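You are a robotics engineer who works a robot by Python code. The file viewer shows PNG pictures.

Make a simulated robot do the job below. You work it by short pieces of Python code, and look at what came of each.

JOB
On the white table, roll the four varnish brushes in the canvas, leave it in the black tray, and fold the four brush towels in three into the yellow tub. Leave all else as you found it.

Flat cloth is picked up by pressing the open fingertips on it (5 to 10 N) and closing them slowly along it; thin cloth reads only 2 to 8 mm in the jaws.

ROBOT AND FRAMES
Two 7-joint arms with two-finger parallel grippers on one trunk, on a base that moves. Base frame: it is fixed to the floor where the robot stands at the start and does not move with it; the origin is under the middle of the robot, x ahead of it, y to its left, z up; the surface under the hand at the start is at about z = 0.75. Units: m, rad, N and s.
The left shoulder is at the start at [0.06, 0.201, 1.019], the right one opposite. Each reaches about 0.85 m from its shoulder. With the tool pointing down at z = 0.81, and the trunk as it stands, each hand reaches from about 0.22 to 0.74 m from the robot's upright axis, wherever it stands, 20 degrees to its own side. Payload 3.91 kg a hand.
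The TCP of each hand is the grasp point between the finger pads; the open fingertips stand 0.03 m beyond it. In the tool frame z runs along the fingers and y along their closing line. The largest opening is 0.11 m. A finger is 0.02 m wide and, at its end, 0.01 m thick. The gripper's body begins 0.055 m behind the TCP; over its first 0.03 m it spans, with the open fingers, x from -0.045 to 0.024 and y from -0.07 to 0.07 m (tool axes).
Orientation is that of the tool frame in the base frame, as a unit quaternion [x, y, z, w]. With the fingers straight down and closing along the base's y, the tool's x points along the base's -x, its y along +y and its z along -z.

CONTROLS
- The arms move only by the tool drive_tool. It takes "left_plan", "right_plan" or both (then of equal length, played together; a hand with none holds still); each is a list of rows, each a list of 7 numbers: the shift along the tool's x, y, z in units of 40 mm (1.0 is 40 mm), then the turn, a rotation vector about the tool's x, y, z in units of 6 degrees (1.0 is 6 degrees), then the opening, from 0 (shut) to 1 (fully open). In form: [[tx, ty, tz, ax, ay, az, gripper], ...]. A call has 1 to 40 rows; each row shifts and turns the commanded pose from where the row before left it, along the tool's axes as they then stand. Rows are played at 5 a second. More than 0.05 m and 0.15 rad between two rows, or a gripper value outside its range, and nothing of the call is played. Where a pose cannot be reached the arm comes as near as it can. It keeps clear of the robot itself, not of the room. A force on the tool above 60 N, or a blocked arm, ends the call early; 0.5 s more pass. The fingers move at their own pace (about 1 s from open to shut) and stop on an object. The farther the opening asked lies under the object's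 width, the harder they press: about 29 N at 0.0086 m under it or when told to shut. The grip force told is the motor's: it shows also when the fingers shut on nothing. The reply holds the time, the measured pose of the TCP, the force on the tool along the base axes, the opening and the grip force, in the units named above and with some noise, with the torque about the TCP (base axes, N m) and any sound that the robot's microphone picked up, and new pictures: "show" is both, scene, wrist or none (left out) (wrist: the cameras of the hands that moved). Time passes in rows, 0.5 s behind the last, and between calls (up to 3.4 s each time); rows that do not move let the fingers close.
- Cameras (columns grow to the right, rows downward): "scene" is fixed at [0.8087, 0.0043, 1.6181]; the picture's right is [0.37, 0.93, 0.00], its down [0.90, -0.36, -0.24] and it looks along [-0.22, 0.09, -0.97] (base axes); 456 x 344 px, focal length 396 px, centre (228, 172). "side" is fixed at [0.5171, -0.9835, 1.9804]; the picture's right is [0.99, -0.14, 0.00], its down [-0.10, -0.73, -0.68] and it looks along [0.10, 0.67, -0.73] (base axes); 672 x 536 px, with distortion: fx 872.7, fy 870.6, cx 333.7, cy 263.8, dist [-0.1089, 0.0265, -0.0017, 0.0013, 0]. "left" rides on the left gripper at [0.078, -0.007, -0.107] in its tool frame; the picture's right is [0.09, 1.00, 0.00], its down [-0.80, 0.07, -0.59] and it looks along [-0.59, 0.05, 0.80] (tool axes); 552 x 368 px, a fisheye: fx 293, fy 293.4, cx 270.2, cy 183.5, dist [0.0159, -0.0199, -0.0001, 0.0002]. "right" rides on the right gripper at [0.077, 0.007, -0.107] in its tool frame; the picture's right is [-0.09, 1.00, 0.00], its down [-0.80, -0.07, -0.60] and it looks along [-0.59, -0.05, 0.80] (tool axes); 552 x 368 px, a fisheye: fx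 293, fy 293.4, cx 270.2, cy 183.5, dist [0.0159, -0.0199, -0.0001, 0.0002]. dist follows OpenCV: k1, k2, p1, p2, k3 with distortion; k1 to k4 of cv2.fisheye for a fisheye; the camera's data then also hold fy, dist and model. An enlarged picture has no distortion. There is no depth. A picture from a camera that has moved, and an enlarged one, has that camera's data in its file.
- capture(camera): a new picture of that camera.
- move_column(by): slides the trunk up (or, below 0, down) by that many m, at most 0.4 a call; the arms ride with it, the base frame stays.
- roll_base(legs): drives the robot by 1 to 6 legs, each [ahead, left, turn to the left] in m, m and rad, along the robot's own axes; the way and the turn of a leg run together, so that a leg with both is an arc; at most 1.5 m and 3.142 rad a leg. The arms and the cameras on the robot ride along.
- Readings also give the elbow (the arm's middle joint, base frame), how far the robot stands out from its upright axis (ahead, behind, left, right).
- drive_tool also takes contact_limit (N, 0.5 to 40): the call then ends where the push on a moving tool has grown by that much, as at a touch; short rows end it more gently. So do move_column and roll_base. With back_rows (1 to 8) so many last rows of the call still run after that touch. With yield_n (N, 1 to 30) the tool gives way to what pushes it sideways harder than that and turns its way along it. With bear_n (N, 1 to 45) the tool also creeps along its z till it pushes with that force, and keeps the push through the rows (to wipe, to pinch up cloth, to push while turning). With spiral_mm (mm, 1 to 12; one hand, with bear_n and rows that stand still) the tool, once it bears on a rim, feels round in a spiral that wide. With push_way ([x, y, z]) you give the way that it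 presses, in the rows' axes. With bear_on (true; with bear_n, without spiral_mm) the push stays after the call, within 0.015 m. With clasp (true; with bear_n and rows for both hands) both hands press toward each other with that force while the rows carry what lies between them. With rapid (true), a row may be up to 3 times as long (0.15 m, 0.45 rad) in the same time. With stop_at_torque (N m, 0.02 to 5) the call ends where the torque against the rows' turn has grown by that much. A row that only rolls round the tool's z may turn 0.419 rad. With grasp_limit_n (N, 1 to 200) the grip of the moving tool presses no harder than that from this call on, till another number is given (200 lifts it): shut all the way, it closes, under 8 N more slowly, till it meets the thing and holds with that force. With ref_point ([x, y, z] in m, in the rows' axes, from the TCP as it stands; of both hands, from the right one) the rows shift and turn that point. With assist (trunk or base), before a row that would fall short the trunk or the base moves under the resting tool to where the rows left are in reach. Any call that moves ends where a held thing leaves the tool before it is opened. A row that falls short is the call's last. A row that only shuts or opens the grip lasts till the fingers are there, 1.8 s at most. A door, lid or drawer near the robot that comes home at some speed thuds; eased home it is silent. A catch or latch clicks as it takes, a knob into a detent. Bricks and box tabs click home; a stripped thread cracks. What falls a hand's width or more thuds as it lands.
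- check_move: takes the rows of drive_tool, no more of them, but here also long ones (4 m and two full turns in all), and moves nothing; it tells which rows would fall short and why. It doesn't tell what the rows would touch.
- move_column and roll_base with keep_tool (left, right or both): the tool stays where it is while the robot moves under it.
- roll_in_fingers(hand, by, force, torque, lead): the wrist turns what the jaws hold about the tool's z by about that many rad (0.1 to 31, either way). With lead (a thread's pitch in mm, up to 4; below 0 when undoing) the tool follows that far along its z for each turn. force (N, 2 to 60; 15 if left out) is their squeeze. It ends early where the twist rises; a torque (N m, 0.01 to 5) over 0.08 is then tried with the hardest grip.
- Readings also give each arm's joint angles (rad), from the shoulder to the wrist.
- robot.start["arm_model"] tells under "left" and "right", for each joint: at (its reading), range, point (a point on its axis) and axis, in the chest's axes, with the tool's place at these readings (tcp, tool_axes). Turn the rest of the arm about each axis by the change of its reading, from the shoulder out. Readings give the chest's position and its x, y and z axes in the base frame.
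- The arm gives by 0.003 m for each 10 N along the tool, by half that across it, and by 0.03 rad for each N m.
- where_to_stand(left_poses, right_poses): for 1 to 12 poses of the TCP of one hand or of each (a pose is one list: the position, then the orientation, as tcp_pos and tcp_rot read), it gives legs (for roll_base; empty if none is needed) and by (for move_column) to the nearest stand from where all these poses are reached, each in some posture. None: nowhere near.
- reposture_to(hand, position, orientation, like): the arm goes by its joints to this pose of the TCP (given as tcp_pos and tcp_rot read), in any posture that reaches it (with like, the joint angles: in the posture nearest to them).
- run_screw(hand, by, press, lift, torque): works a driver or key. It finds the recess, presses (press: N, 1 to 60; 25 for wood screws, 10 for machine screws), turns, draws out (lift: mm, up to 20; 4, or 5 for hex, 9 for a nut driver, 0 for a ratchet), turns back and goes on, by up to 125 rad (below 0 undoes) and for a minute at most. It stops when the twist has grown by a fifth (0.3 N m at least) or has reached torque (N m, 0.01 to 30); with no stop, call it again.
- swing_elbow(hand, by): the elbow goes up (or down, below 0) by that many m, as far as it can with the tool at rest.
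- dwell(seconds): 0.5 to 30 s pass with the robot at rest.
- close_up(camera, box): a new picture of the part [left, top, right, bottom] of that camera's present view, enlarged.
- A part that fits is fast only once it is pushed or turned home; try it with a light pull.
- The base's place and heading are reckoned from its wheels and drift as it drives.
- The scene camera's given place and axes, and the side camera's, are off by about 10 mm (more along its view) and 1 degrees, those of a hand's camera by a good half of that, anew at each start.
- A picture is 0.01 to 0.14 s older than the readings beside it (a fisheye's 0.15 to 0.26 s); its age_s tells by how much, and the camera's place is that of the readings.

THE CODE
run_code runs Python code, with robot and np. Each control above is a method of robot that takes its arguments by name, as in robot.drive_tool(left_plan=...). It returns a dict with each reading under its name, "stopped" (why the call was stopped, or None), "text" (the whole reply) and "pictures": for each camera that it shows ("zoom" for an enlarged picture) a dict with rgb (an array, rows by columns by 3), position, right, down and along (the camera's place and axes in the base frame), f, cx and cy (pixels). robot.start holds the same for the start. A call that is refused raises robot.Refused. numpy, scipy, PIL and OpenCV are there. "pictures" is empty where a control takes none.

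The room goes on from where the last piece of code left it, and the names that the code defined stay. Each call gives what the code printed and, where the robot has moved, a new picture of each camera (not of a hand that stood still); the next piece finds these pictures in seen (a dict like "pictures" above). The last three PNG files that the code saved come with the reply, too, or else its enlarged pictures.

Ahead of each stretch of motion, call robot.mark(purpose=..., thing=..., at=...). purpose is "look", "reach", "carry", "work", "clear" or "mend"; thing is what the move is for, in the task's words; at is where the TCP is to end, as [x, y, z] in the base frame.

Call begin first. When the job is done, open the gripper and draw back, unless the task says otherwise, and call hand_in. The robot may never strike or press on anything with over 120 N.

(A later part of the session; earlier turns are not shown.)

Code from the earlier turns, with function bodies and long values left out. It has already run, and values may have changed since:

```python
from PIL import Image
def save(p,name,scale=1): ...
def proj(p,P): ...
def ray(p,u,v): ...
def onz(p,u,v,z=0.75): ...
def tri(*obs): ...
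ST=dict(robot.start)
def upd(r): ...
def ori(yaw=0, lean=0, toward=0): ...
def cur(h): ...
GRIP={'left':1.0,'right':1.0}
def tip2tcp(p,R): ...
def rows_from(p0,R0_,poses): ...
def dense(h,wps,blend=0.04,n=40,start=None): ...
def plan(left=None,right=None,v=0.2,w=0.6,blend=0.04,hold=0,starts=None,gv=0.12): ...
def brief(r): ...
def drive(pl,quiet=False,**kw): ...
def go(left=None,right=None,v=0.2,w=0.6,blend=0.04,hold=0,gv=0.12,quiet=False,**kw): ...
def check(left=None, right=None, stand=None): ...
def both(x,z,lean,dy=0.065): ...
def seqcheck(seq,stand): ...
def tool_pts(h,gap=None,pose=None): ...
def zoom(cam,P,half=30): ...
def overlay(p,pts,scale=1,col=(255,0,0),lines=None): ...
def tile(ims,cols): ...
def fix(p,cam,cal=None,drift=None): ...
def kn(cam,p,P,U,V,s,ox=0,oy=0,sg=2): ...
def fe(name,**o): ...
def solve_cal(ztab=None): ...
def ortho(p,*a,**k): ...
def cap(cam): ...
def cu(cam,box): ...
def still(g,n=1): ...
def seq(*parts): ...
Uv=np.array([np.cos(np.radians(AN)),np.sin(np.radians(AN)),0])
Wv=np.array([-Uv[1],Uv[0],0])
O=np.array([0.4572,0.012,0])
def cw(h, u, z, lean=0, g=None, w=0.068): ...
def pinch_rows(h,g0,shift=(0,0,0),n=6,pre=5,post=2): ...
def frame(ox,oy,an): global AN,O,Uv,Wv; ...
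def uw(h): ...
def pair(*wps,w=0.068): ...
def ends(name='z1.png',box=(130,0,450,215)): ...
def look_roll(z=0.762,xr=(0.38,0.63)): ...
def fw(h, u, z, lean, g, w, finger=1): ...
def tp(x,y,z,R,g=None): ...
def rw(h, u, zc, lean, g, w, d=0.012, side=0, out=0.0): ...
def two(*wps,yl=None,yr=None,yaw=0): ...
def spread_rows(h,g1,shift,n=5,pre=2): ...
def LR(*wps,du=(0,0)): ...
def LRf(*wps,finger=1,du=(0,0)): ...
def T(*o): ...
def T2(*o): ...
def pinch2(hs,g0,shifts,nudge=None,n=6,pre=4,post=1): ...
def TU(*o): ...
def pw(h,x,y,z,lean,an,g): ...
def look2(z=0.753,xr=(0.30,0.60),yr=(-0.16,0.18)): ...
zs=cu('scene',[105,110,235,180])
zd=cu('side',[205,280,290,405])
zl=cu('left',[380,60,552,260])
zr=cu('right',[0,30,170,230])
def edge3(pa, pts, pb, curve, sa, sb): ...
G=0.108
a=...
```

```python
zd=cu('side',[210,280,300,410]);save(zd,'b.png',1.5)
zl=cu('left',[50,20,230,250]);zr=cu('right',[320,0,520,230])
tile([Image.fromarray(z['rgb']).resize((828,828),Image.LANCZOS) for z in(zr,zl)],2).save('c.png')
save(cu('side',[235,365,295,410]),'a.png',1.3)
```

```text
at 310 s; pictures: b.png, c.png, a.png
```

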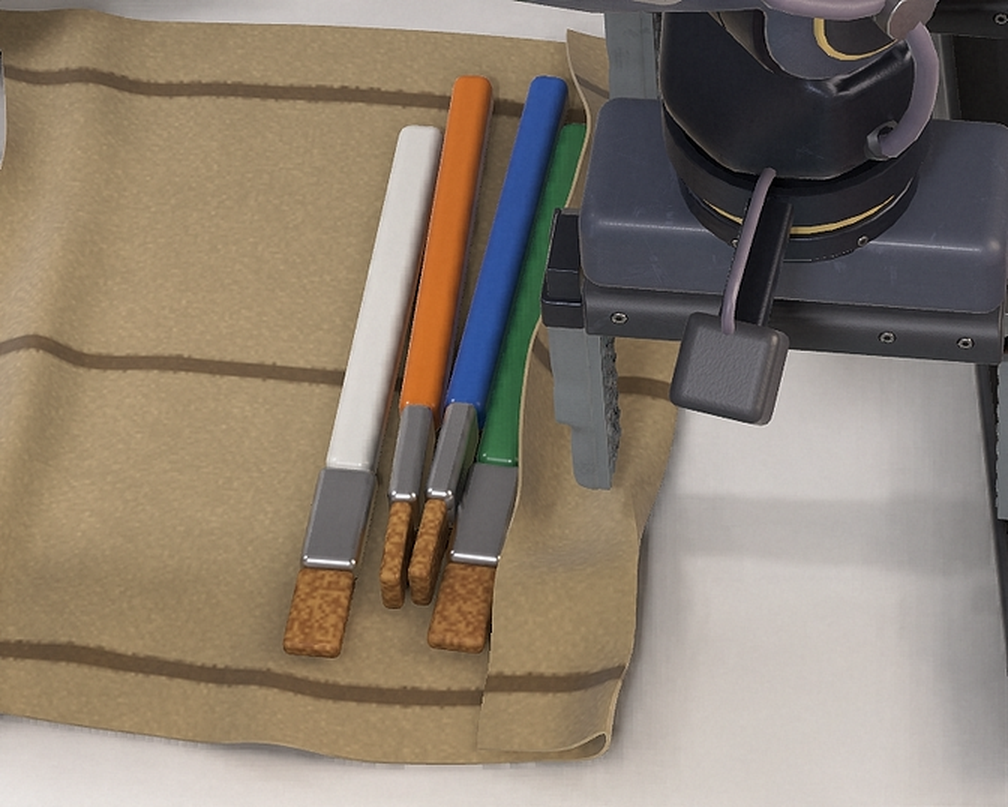

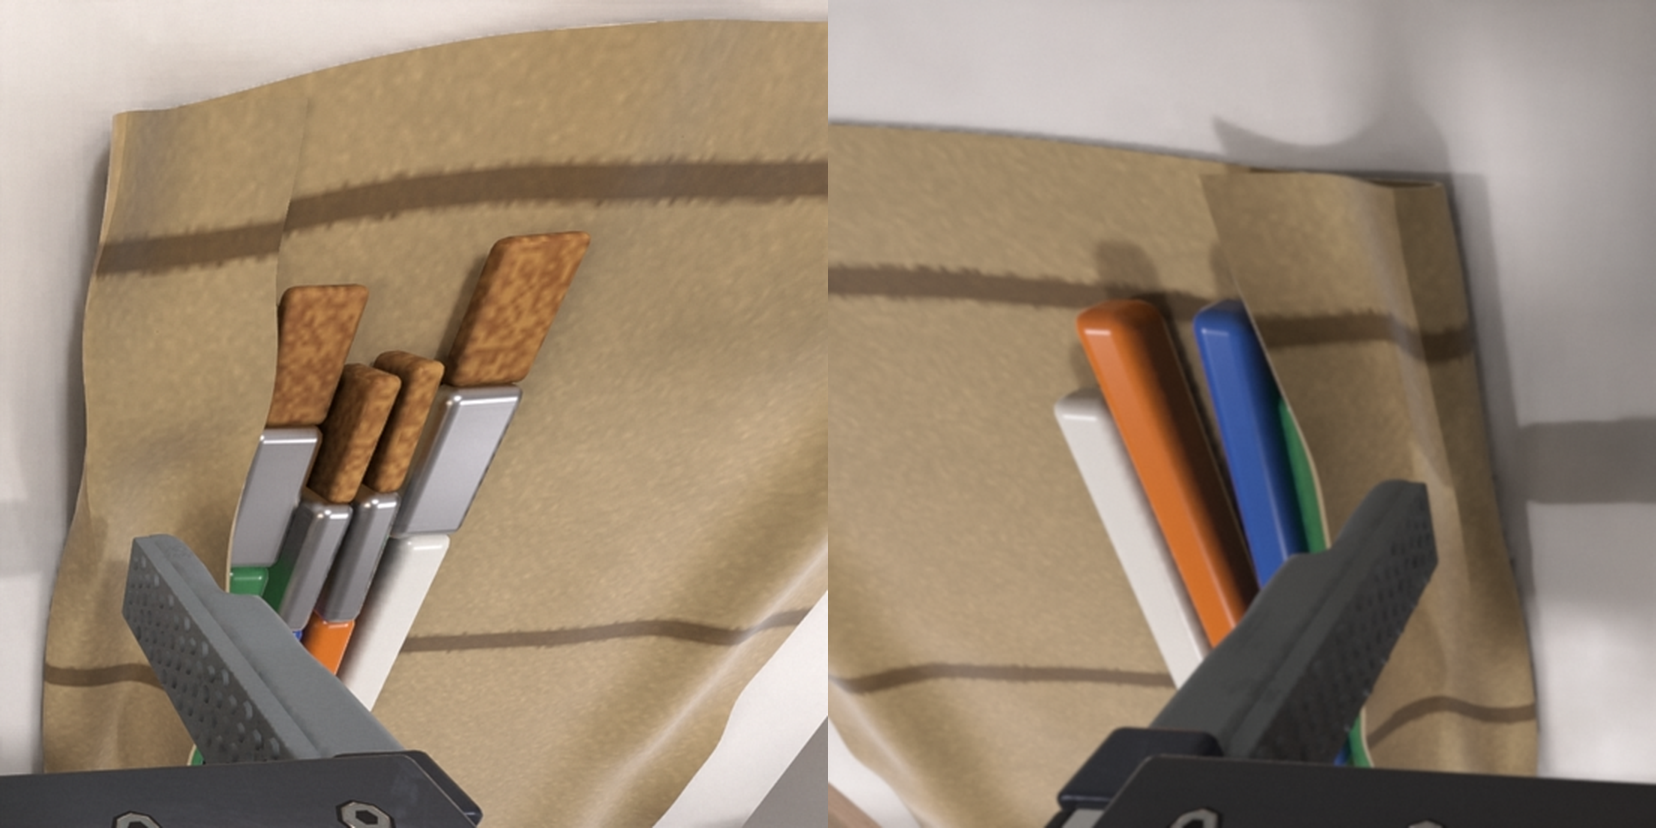

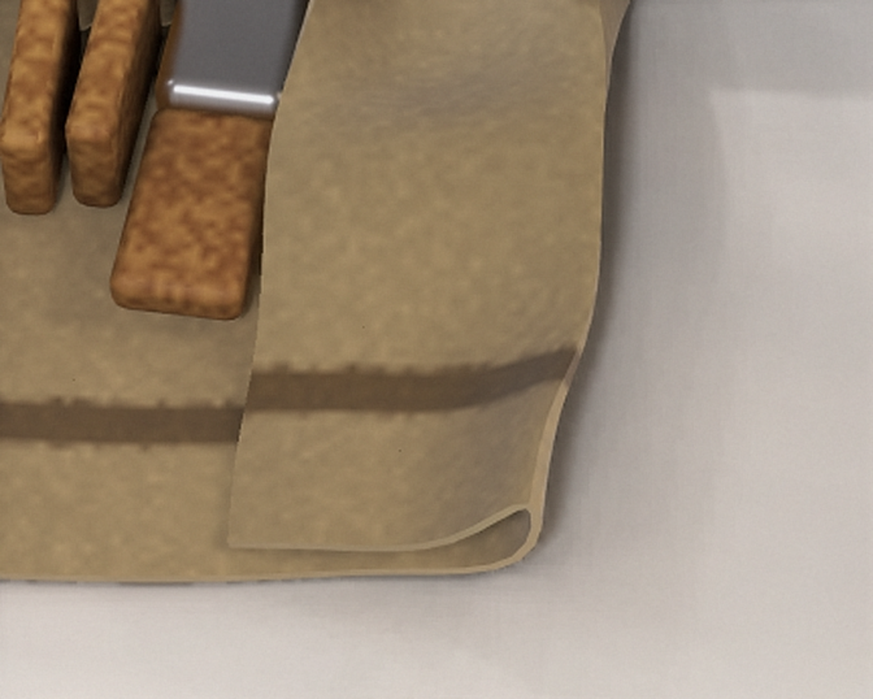

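```python
edge3(zd,[(572,60),(584,100),(589,135),(580,180)],zl,[(372,175),(400,255),(428,320),(462,420),(485,480),(498,548)],1.5,1.5)
edge3(zd,[(536,340),(526,400),(519,460),(512,520),(497,570),(490,640)],zr,[(305,100),(283,220),(276,330),(270,410),(245,480),(229,560),(228,590),(200,740)],1.5,1.5)
print('white head tip corners',TU((zd,284,648,1.5),(zr,588,235,1.5)),TU((zd,338,654,1.5),(zr,498,243,1.5)))
print('green head tip near corner',TU((zd,429,643,1.5),(zr,365,287,1.5)))
print('green ferrule near corner',TU((zd,453,559,1.5),(zr,316,432,1.5)))
print('white ferrule corners',TU((zd,306,561,1.5),(zr,515,393,1.5)),TU((zd,353,564,1.5),(zr,453,398,1.5)))
print('blue head top',TU((zd,420,572,1.5),(zr,388,380,1.5)),'orange head top',TU((zd,392,574,1.5),(zr,432,367,1.5)))
print('orange end',TU((zd,472,78,1.5),(zl,1098-828,318,1.5)),'blue end',TU((zd,547,78,1.5),(zl,1213-828,318,1.5)),'white end',TU((zd,402,128,1.5),(zl,1060-828,403,1.5)))
print(np.round(onz(zd,562/1.5,125/1.5,0.762)-O,4)@np.array([Uv,Wv]).T)
```

```text
[0.0231 0.1161 0.7579] [0.0, 0.0]
[0.0305 0.0938 0.7655] [0.0, 0.0]
[0.0346 0.0768 0.7696] [0.0, 0.0]
[0.0346 0.0585 0.7706] [0.1, 0.2]
[0.0296 0.0028 0.7639] [0.3, 0.3]
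[ 0.0296 -0.0171  0.7614] [0.3, 0.3]
[ 0.0304 -0.0368  0.7592] [0.0, 0.0]
[ 0.0315 -0.0573  0.7583] [0.1, 0.1]
[ 0.0298 -0.0739  0.7572] [0.0, 0.0]
[ 0.0307 -0.0945  0.7526] [0.1, 0.1]
white head tip corners (array([-0.0252, -0.104 ,  0.7548]), [0.1, 0.1]) (array([-0.0101, -0.1036,  0.7529]), [0.9, 1.2])
green head tip near corner (array([ 0.0145, -0.0982,  0.7539]), [0.6, 0.8])
green ferrule near corner (array([ 0.0166, -0.07  ,  0.7552]), [0.1, 0.1])
white ferrule corners (array([-0.0241, -0.0753,  0.7563]), [0.2, 0.2]) (array([-0.0107, -0.0753,  0.7566]), [0.3, 0.4])
blue head top (array([ 0.0101, -0.082 ,  0.7642]), [0.9, 1.2]) orange head top (array([ 0.0026, -0.084 ,  0.765 ]), [0.9, 1.2])
orange end (array([-0.0043,  0.1022,  0.7614]), [2.2, 4.6]) blue end (array([0.0183, 0.1041, 0.7619]), [2.1, 4.0]) white end (array([-0.0222,  0.0826,  0.7584]), [3.5, 6.7])
[0.02468145 0.08646829]
at 310 s; pictures: none, as the robot has not moved
```

```python
WL=0.05
L=[fw('left',0.036,0.784,0,0.075,WL,-1),fw('left',0.0315,0.778,0,0.06,WL,-1),fw('left',0.032,0.7648,0,0.058,WL,-1),fw('left',0.048,0.7640,0,0.042,WL,-1),fw('left',0.049,0.756,0,0.040,WL,-1),fw('left',0.052,0.7555,0,0.0,WL,-1)]
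Rw=ori(90-11.6)
def hw(u,w,z,R,g): return tp(*(O+u*Uv+w*Wv)[:2],z,R,g)
Rr=[cw('right',0.07,0.786,0,0.08,0.06),hw(0.02,-0.085,0.790,Rw,0.05),hw(-0.0175,-0.098,0.782,Rw,0.03),hw(-0.0175,-0.098,0.775,Rw,0.028),hw(-0.0175,-0.098,0.772,Rw,0.028),hw(-0.0175,-0.098,0.770,Rw,0.028)]
print(check(left=L,right=Rr))
robot.mark(purpose='mend',thing='canvas',at=list(map(float,L[-1][0])))
pl=plan(L,Rr,v=[0.12,0.1,0.08,0.04,0.04,0.04],blend=[0.006,0.003,0.002,0.002,0.001],gv=0.05,hold=1);print(len(pl['left_plan']))
r=drive(pl)
look2(z=0.758,xr=(0.40,0.63))
```

```text
every row is in reach
18
t=314.0 stopped=None
 left p=[0.5532, 0.0375, 0.785] F=[0.8, -0.2, 1.0] gap=0.0072 gf=7.1 j=[0.0, 1.08, 0.49, 1.56, -1.0, 0.97, -0.77]
 right p=[0.4525, -0.0911, 0.7997] F=[0.3, -0.1, 0.2] gap=0.0286 gf=0.2 j=[-0.4, 0.77, -0.13, 2.01, -0.5, 0.52, -0.61]
 base [0.0583, 0.0003, -0.002] chest z 1.017
 left joints allow a turn about the tool's z of: [2.269, -5.061] | right joints allow a turn about the tool's z of: [5.061, -2.967]
at 314 s; pictures: scene, right, left, side, o1.png, z1.png
```

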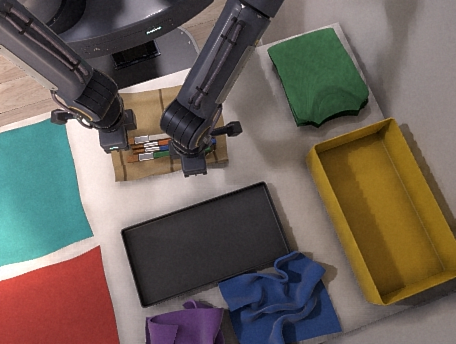

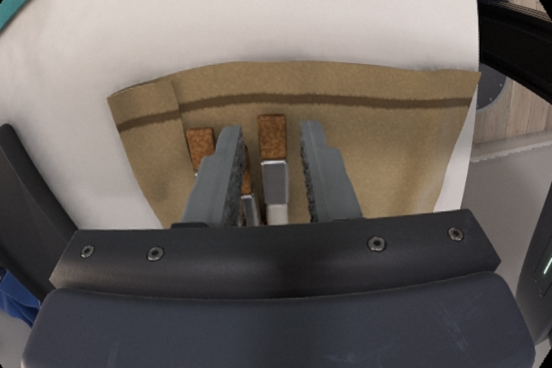

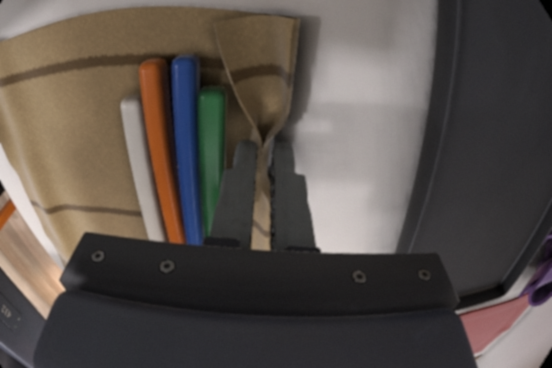

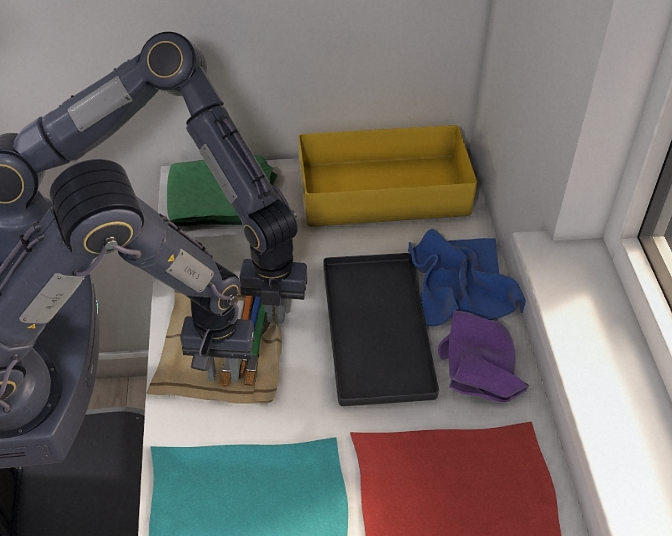

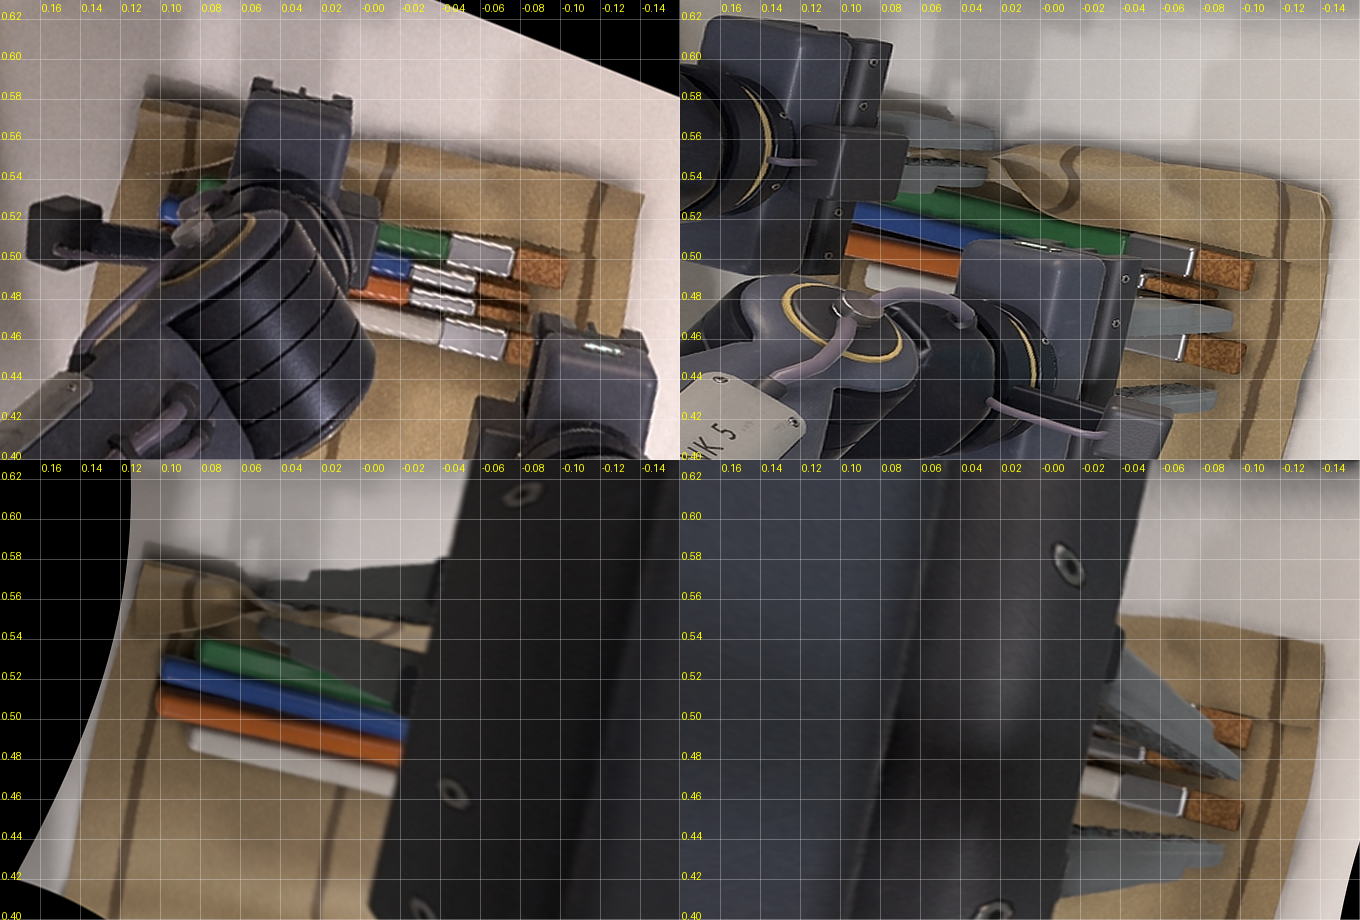

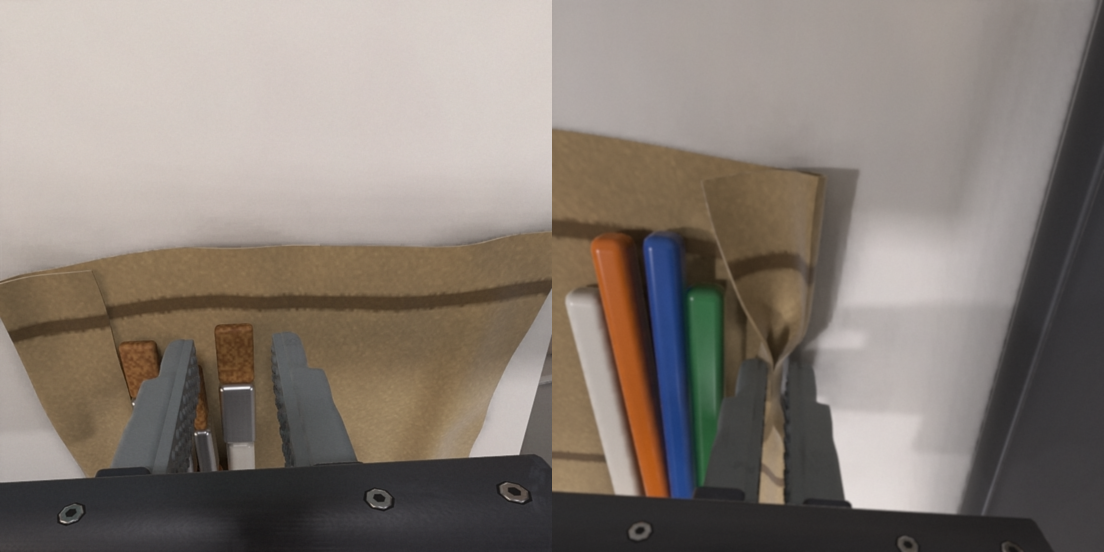

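```python
GRIP['left']=0
robot.mark(purpose='mend',thing='varnish brush',at=list(map(float,hw(-0.0175,-0.098,0.7538,Rw,0)[0])))
r=go(right=[hw(-0.0175,-0.098,0.7540,Rw,0.027),hw(-0.0175,-0.098,0.7540,Rw,0.0)],v=0.06,gv=0.06,blend=0.001,hold=1)
Rw2=ori(90-13)
r=go(right=[hw(-0.0175,-0.098,0.776,Rw,0),hw(0.022,-0.095,0.776,Rw2,0)],v=0.07,blend=0.008)
look2(z=0.778,xr=(0.42,0.62));print(ST['left_finger_gap'])
```

```text
t=316.1 stopped=None
 left p=[0.5534, 0.0375, 0.7851] F=[0.2, -0.1, 0.7] gap=0.0072 gf=6.7 j=[0.0, 1.08, 0.49, 1.56, -1.0, 0.97, -0.77]
 right p=[0.4512, -0.0915, 0.7844] F=[0.0, 0.2, 0.0] gap=0.0152 gf=17.1 j=[-0.4, 0.82, -0.15, 2.02, -0.51, 0.47, -0.6]
 base [0.0583, 0.0003, -0.002] chest z 1.017
 right joints allow a turn about the tool's z of: [5.061, -2.967]
t=317.7 stopped=None
 left p=[0.5533, 0.0377, 0.7854] F=[0.2, -0.1, 0.3] gap=0.0072 gf=7.1 j=[0.0, 1.08, 0.49, 1.56, -1.0, 0.97, -0.77]
 right p=[0.4904, -0.0976, 0.8061] F=[0.3, 0.0, -0.1] gap=0.0152 gf=16.8 j=[-0.34, 0.79, -0.11, 1.89, -0.48, 0.6, -0.67]
 base [0.0583, 0.0003, -0.002] chest z 1.017
 right joints allow a turn about the tool's z of: [4.887, -2.793]
0.0072
at 318 s; pictures: scene, right, side, o1.png, z1.png
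```

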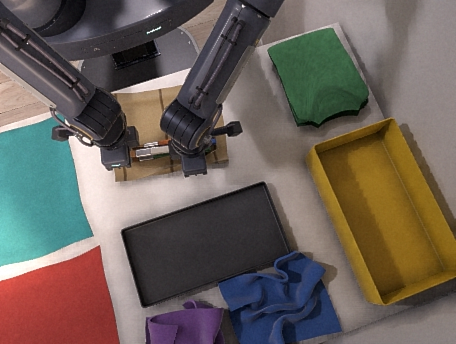

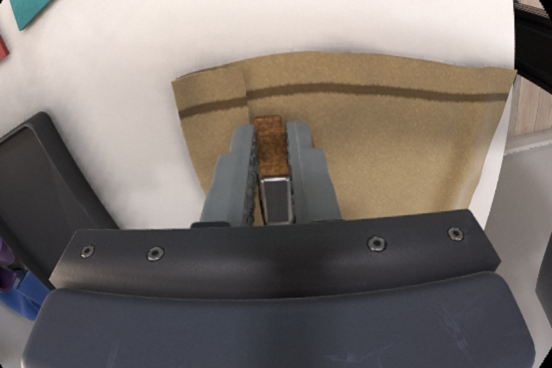

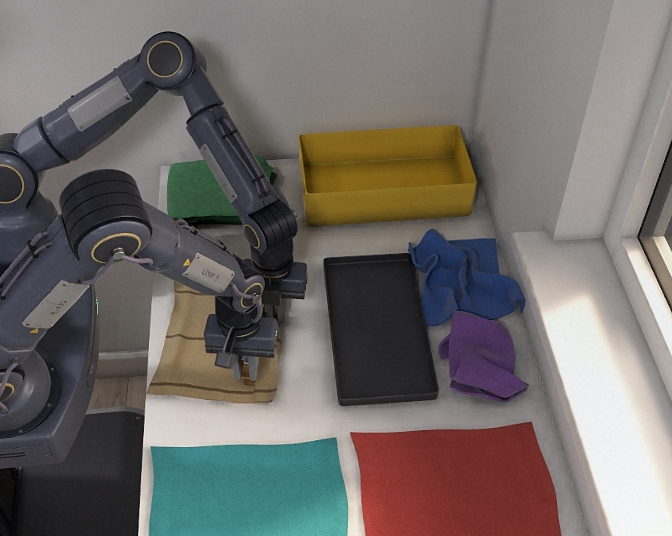

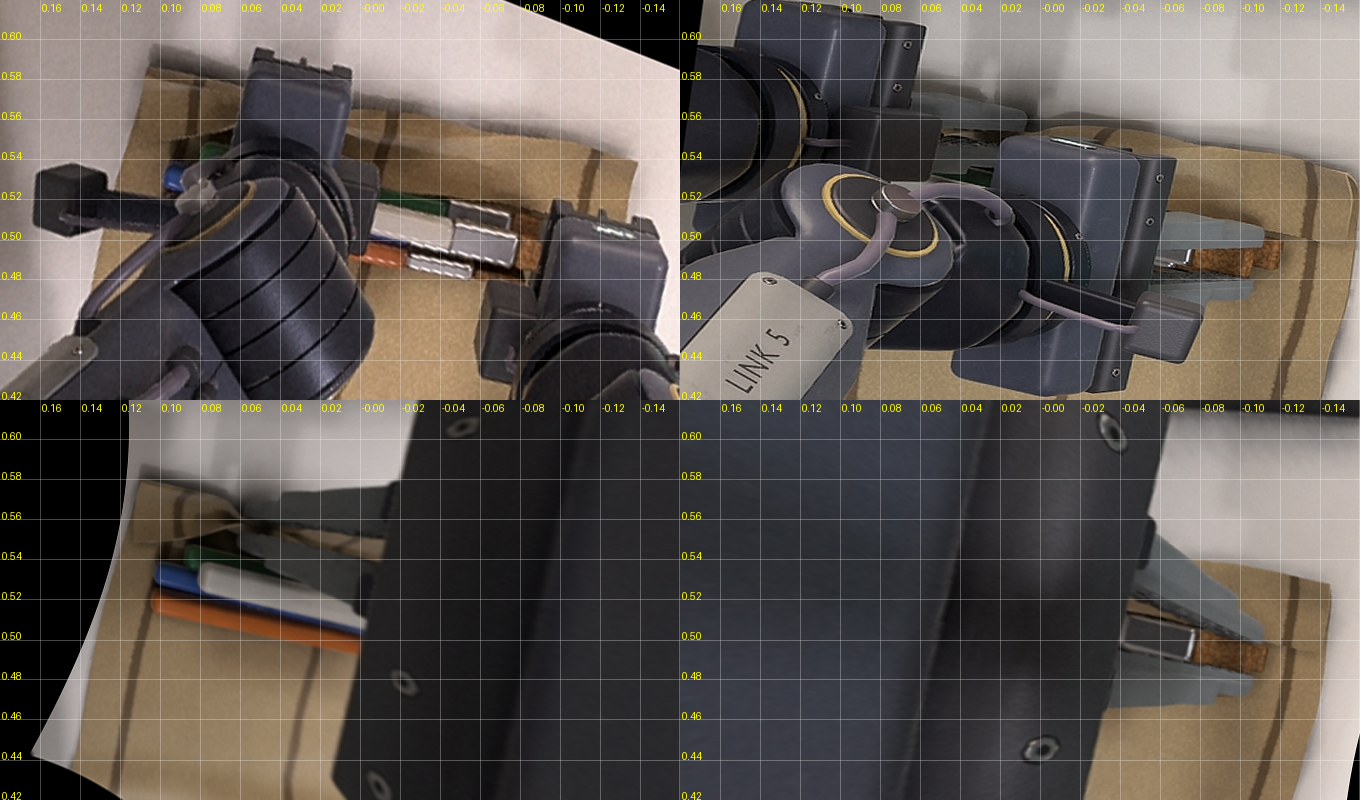

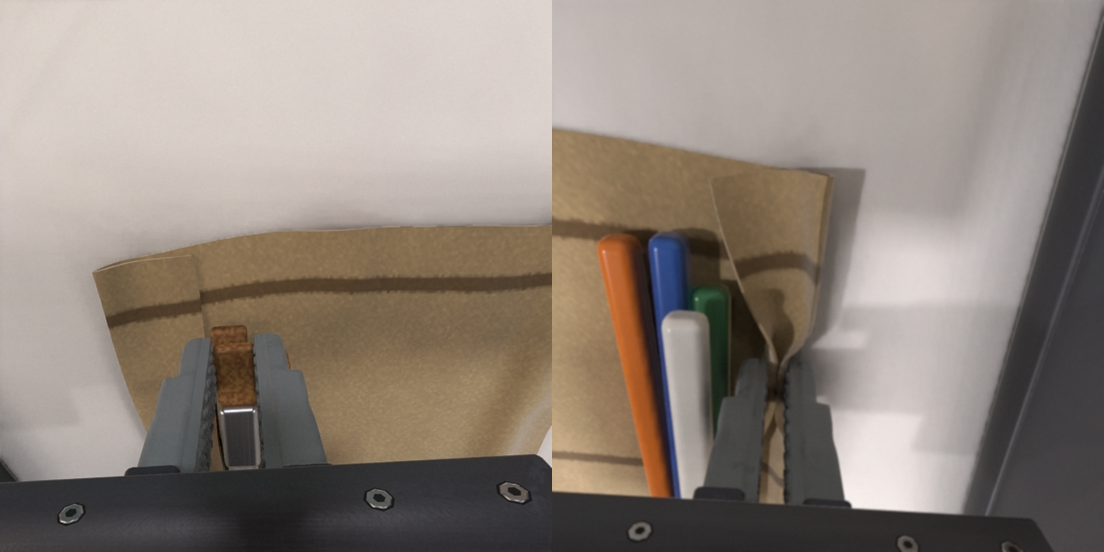

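```python
Rw3=ori(90-13.7)
robot.mark(purpose='mend',thing='varnish brush',at=list(map(float,hw(0.0228,-0.095,0.7646,Rw3,0)[0])))
pl=plan(right=[hw(0.0228,-0.095,0.7645,Rw3,0)],v=0.03,hold=1);pl['left_plan']=still(0,len(pl['right_plan']))
r=drive(pl)
r=go(right=[hw(0.0228,-0.0965,0.7647,Rw3,0.025),hw(0.024,-0.100,0.779,Rw3,0.027),hw(0.045,-0.092,0.785,ori(90-13),0.03)],v=0.06,gv=0.05,blend=0.004)
look2(z=0.765,xr=(0.42,0.62));print(ST['left_finger_gap'])
save(cu('left',[200,30,340,240]),'a.png',1.5)
```

```text
t=318.6 stopped=None
 left p=[0.5533, 0.0377, 0.7855] F=[0.4, -0.3, 0.3] gap=0.0072 gf=6.2 j=[0.0, 1.08, 0.49, 1.56, -1.0, 0.97, -0.77]
 right p=[0.4921, -0.0978, 0.795] F=[0.5, 0.2, 1.8] gap=0.0152 gf=16.7 j=[-0.33, 0.82, -0.12, 1.88, -0.48, 0.58, -0.66]
 base [0.0583, 0.0003, -0.002] chest z 1.017
 left joints allow a turn about the tool's z of: [2.269, -5.061] | right joints allow a turn about the tool's z of: [4.887, -2.793]
t=320.6 stopped=None
 left p=[0.5533, 0.0377, 0.7854] F=[0.2, -0.2, 0.6] gap=0.0072 gf=7.5 j=[0.0, 1.08, 0.49, 1.56, -1.0, 0.97, -0.77]
 right p=[0.5146, -0.0995, 0.814] F=[0.3, 0.1, 0.3] gap=0.0306 gf=0.0 j=[-0.32, 0.81, -0.1, 1.79, -0.44, 0.68, -0.74]
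 base [0.0583, 0.0003, -0.002] chest z 1.018
 right joints allow a turn about the tool's z of: [2.793, -2.793]
0.0072
at 321 s; pictures: scene, right, side, o1.png, z1.png, a.png
```

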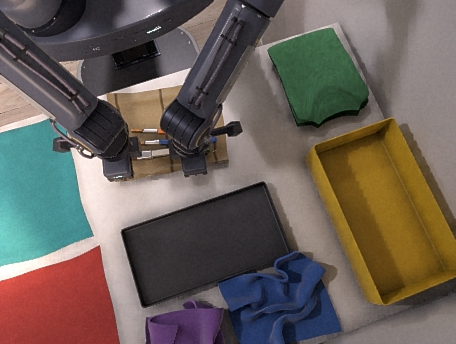

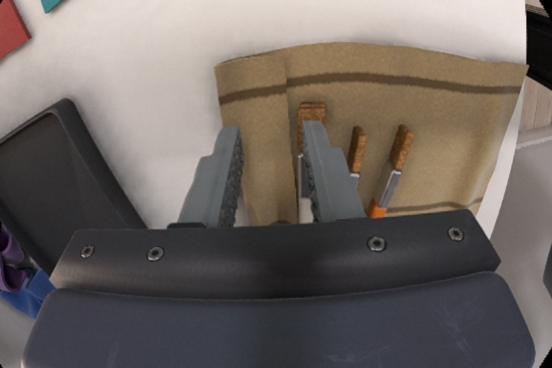

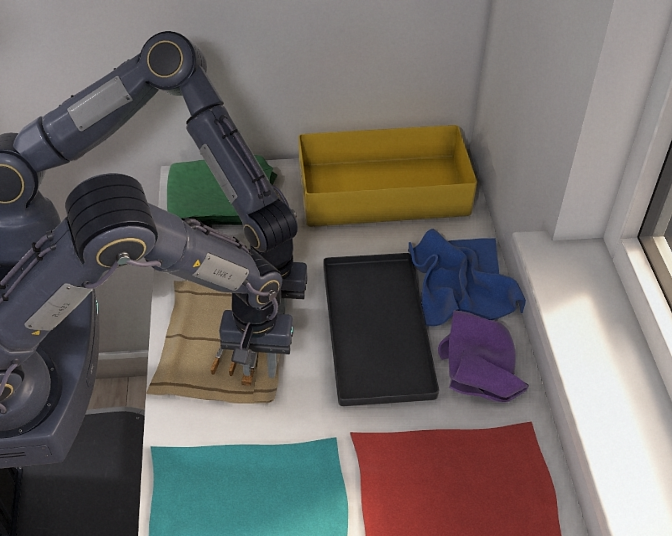

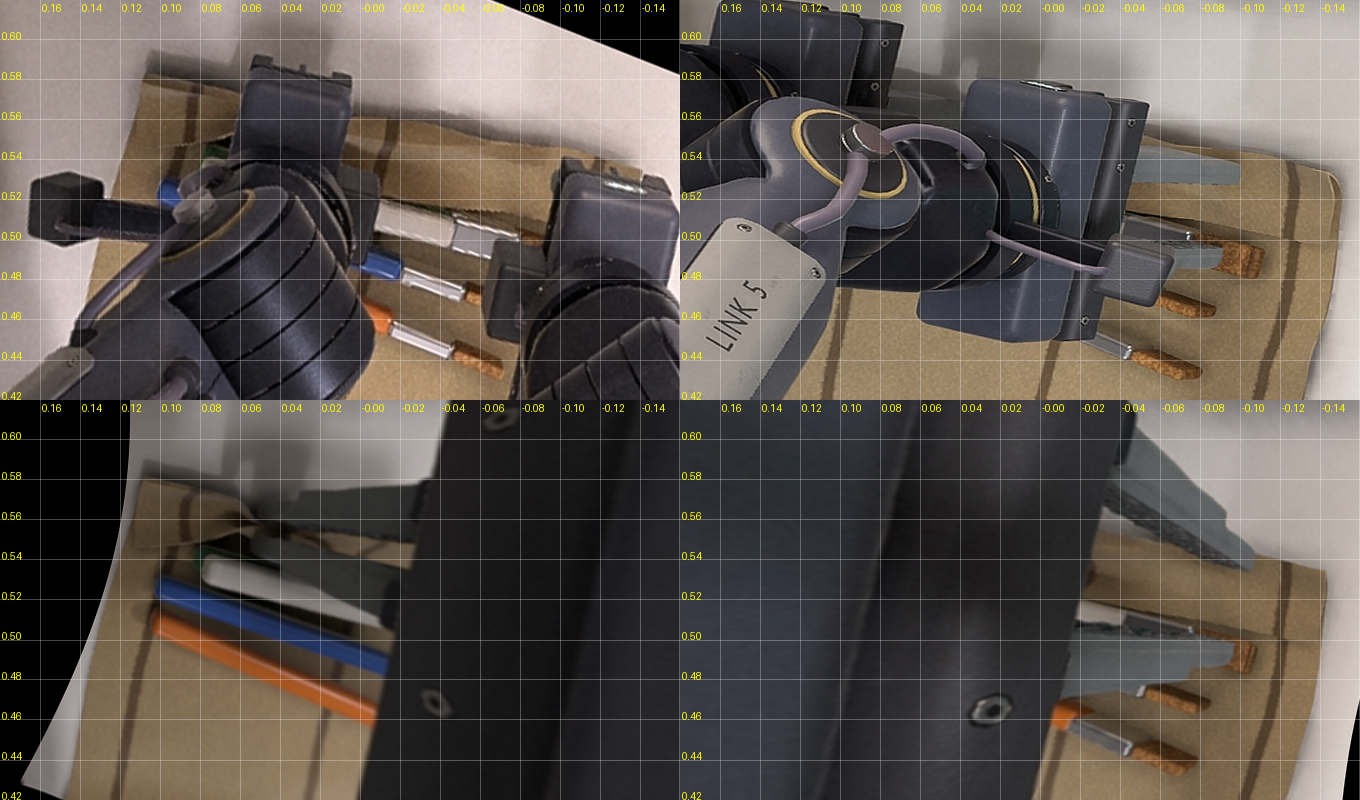

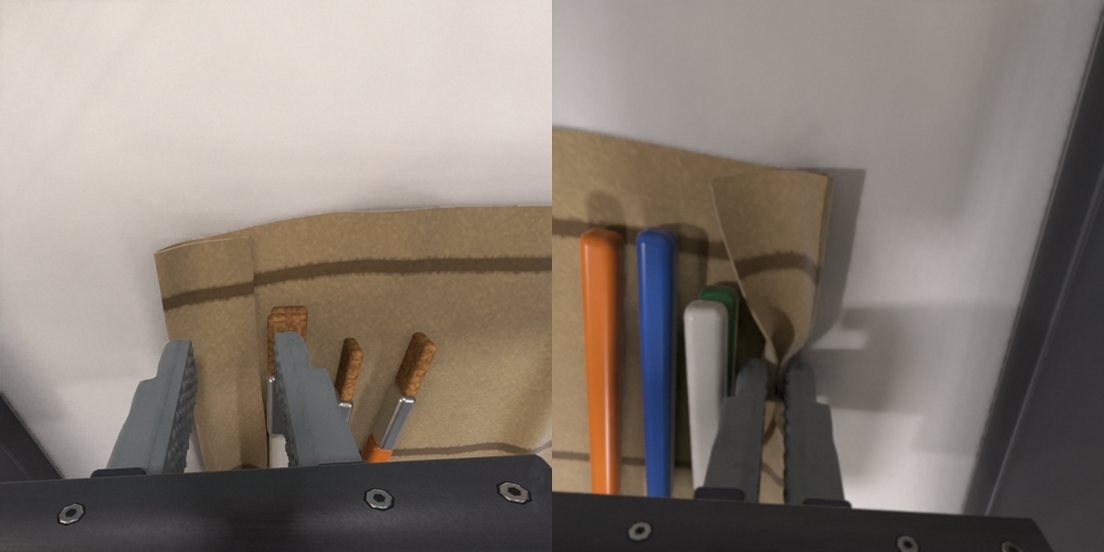

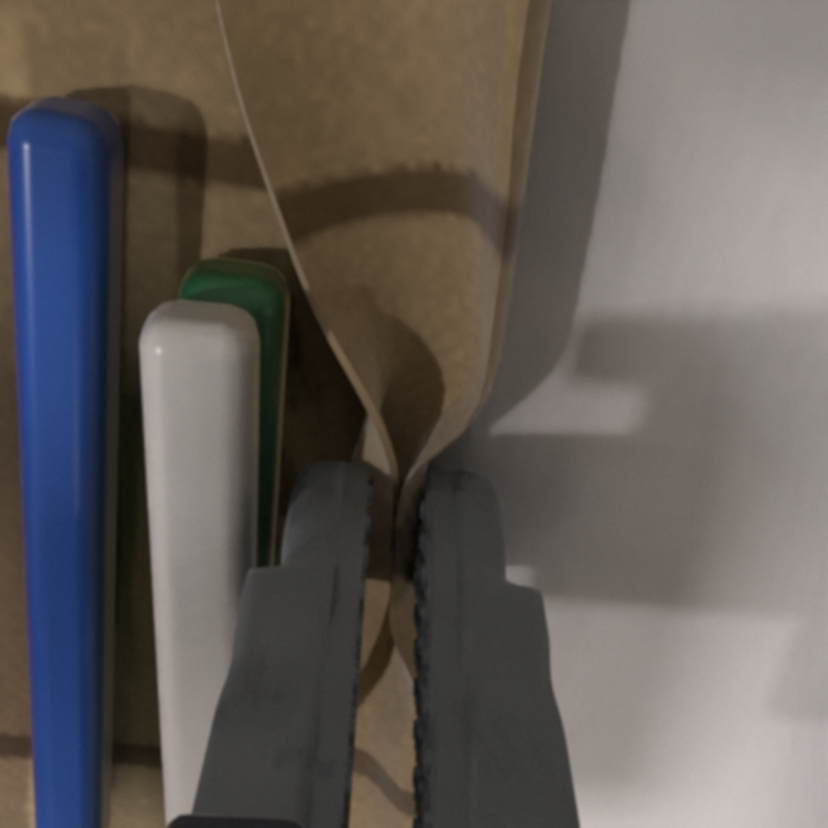

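```python
L=[fw('left',0.053,0.7555,0,0.05,WL,-1),fw('left',0.075,0.7555,0,0.045,WL,-1),fw('left',0.105,0.7560,0,0.022,WL,-1)]
Rr=[cw('right',0.02,0.79,0,0.07,0.08),cw('right',0.0,0.79,0,0.10,0.07),cw('right',-0.008,0.788,0,0.108,0.065)]
print(check(left=L,right=Rr))
robot.mark(purpose='mend',thing='canvas',at=list(map(float,L[-1][0])))
r=go(L,Rr,v=0.05,blend=0.002,gv=0.06)
look2(z=0.758,xr=(0.41,0.66))
```

```text
every row is in reach
t=323.0 stopped=None
 left p=[0.6156, 0.0221, 0.786] F=[-0.1, -0.1, 0.3] gap=0.0224 gf=0.0 j=[-0.03, 1.2, 0.5, 1.26, -0.95, 1.08, -0.93]
 right p=[0.4689, -0.0617, 0.8175] F=[0.2, 0.0, 0.1] gap=0.1060 gf=0.1 j=[-0.46, 0.79, -0.11, 1.92, -0.44, 0.62, -0.59]
 base [0.0583, 0.0003, -0.002] chest z 1.018
 left joints allow a turn about the tool's z of: [2.094, -4.887] | right joints allow a turn about the tool's z of: [4.887, -2.967]
at 323 s; pictures: scene, right, left, side, o1.png, z1.png
```

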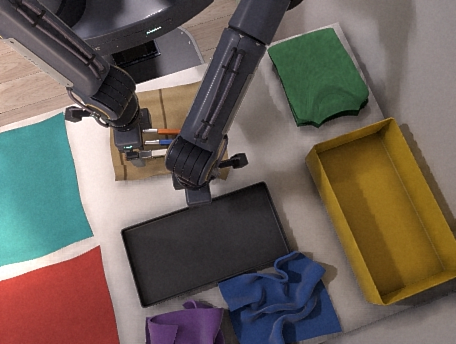

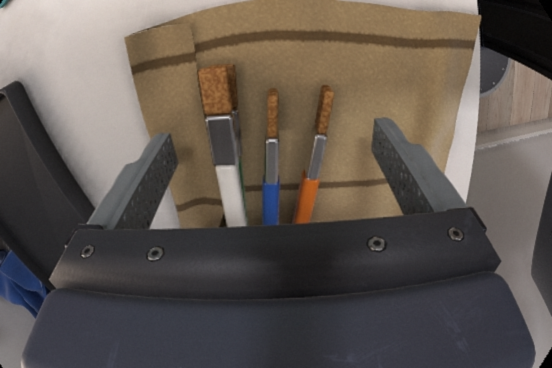

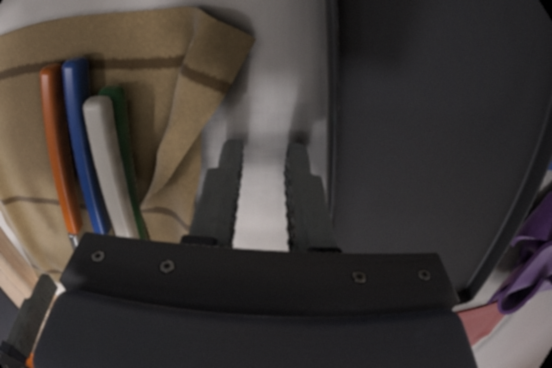

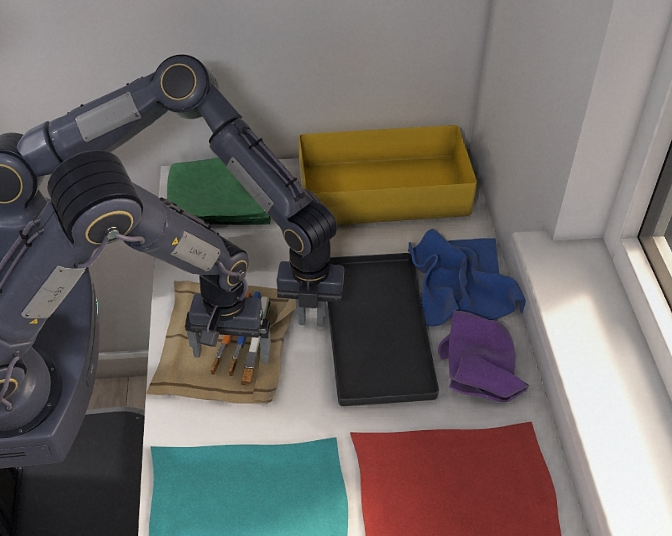

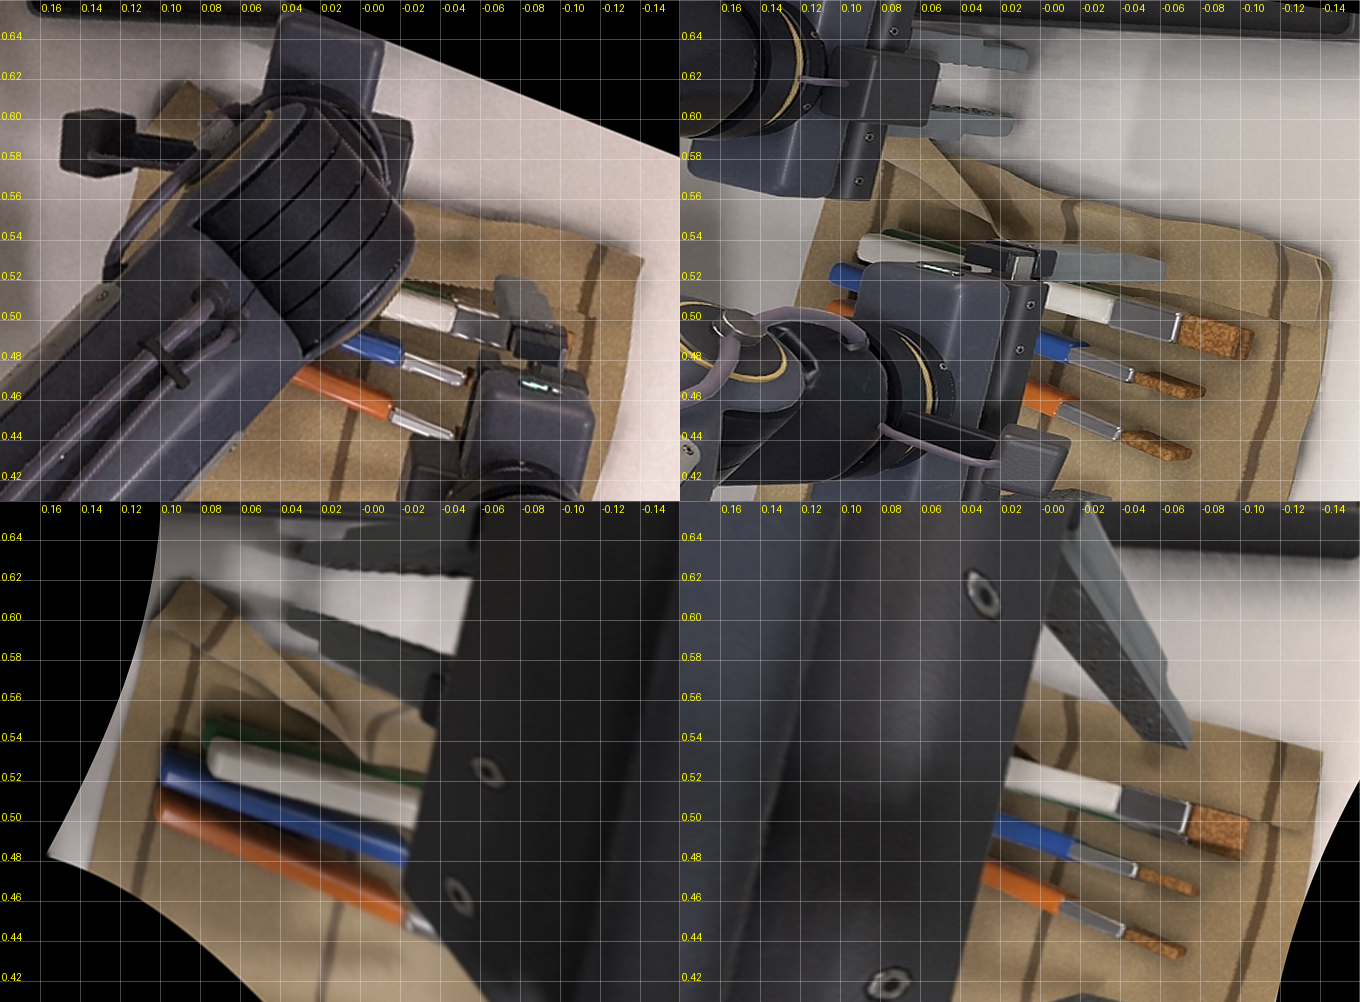

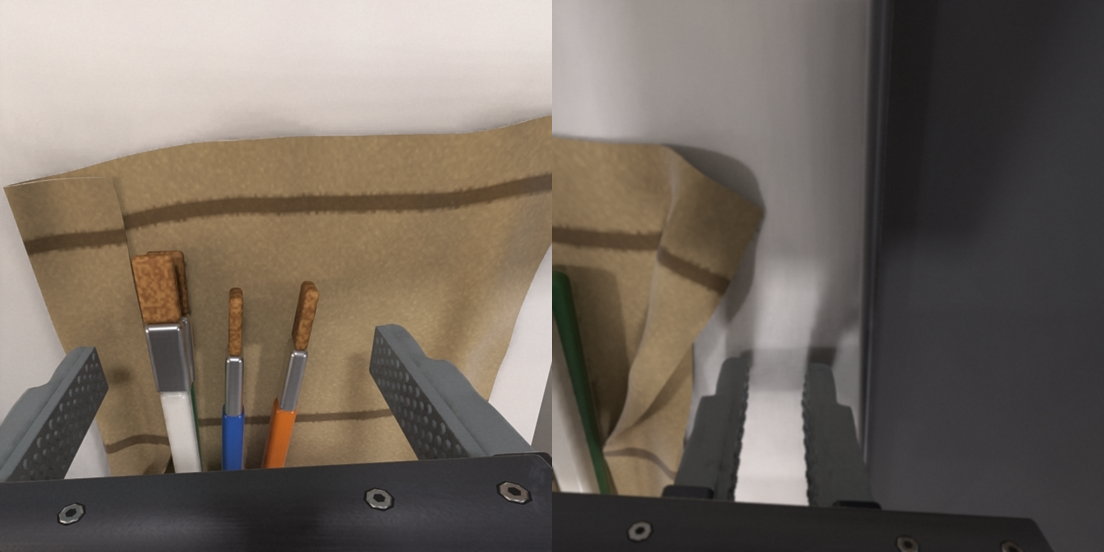

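```python
frame(0.491,0.0,-12)
WL,WR=0.062,0.050
uc=0.005
L=[cw('left',0.11,0.785,0,0.03,0.052),cw('left',0.03,0.790,0,0.07,WL),cw('left',0.008,0.780,0,0.080,WL),cw('left',0.008,0.7555,0,0.080,WL)]
Rr=[cw('right',-0.008,0.788,0,0.108,0.06),cw('right',-0.006,0.786,0,0.108,0.055),cw('right',-0.006,0.778,0,0.108,WR),cw('right',-0.006,0.7560,0,0.108,WR)]
for P in([0.505,0.10],[0.466,-0.005],[0.446,-0.04],[0.538,0.06],[0.512,-0.055]):
    t=np.r_[P,0]-O;print(P,round(t@Uv,4),round(t@Wv,4))
print(check(left=L,right=Rr))
robot.mark(purpose='mend',thing='varnish brushes',at=list(map(float,L[-1][0])))
r=go(L[:3],Rr[:3],v=0.12,blend=0.01,gv=0.08)
look2(z=0.765,xr=(0.40,0.63))
```

```text
[0.505, 0.1] -0.0071 0.1007
[0.466, -0.005] -0.0234 -0.0101
[0.446, -0.04] -0.0357 -0.0485
[0.538, 0.06] 0.0335 0.0685
[0.512, -0.055] 0.032 -0.0494
every row is in reach
t=324.8 stopped=None
 left p=[0.5108, 0.0596, 0.8104] F=[0.2, -0.2, 0.3] gap=0.0804 gf=0.0 j=[0.04, 0.94, 0.5, 1.76, -0.99, 0.93, -0.7]
 right p=[0.4746, -0.0479, 0.8079] F=[0.0, 0.0, 0.1] gap=0.1060 gf=0.0 j=[-0.46, 0.84, -0.1, 1.87, -0.44, 0.61, -0.58]
 base [0.0583, 0.0003, -0.002] chest z 1.018
 left joints allow a turn about the tool's z of: [2.443, -2.443] | right joints allow a turn about the tool's z of: [2.793, -2.618]
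at 325 s; pictures: scene, right, left, side, o1.png, z1.png
```

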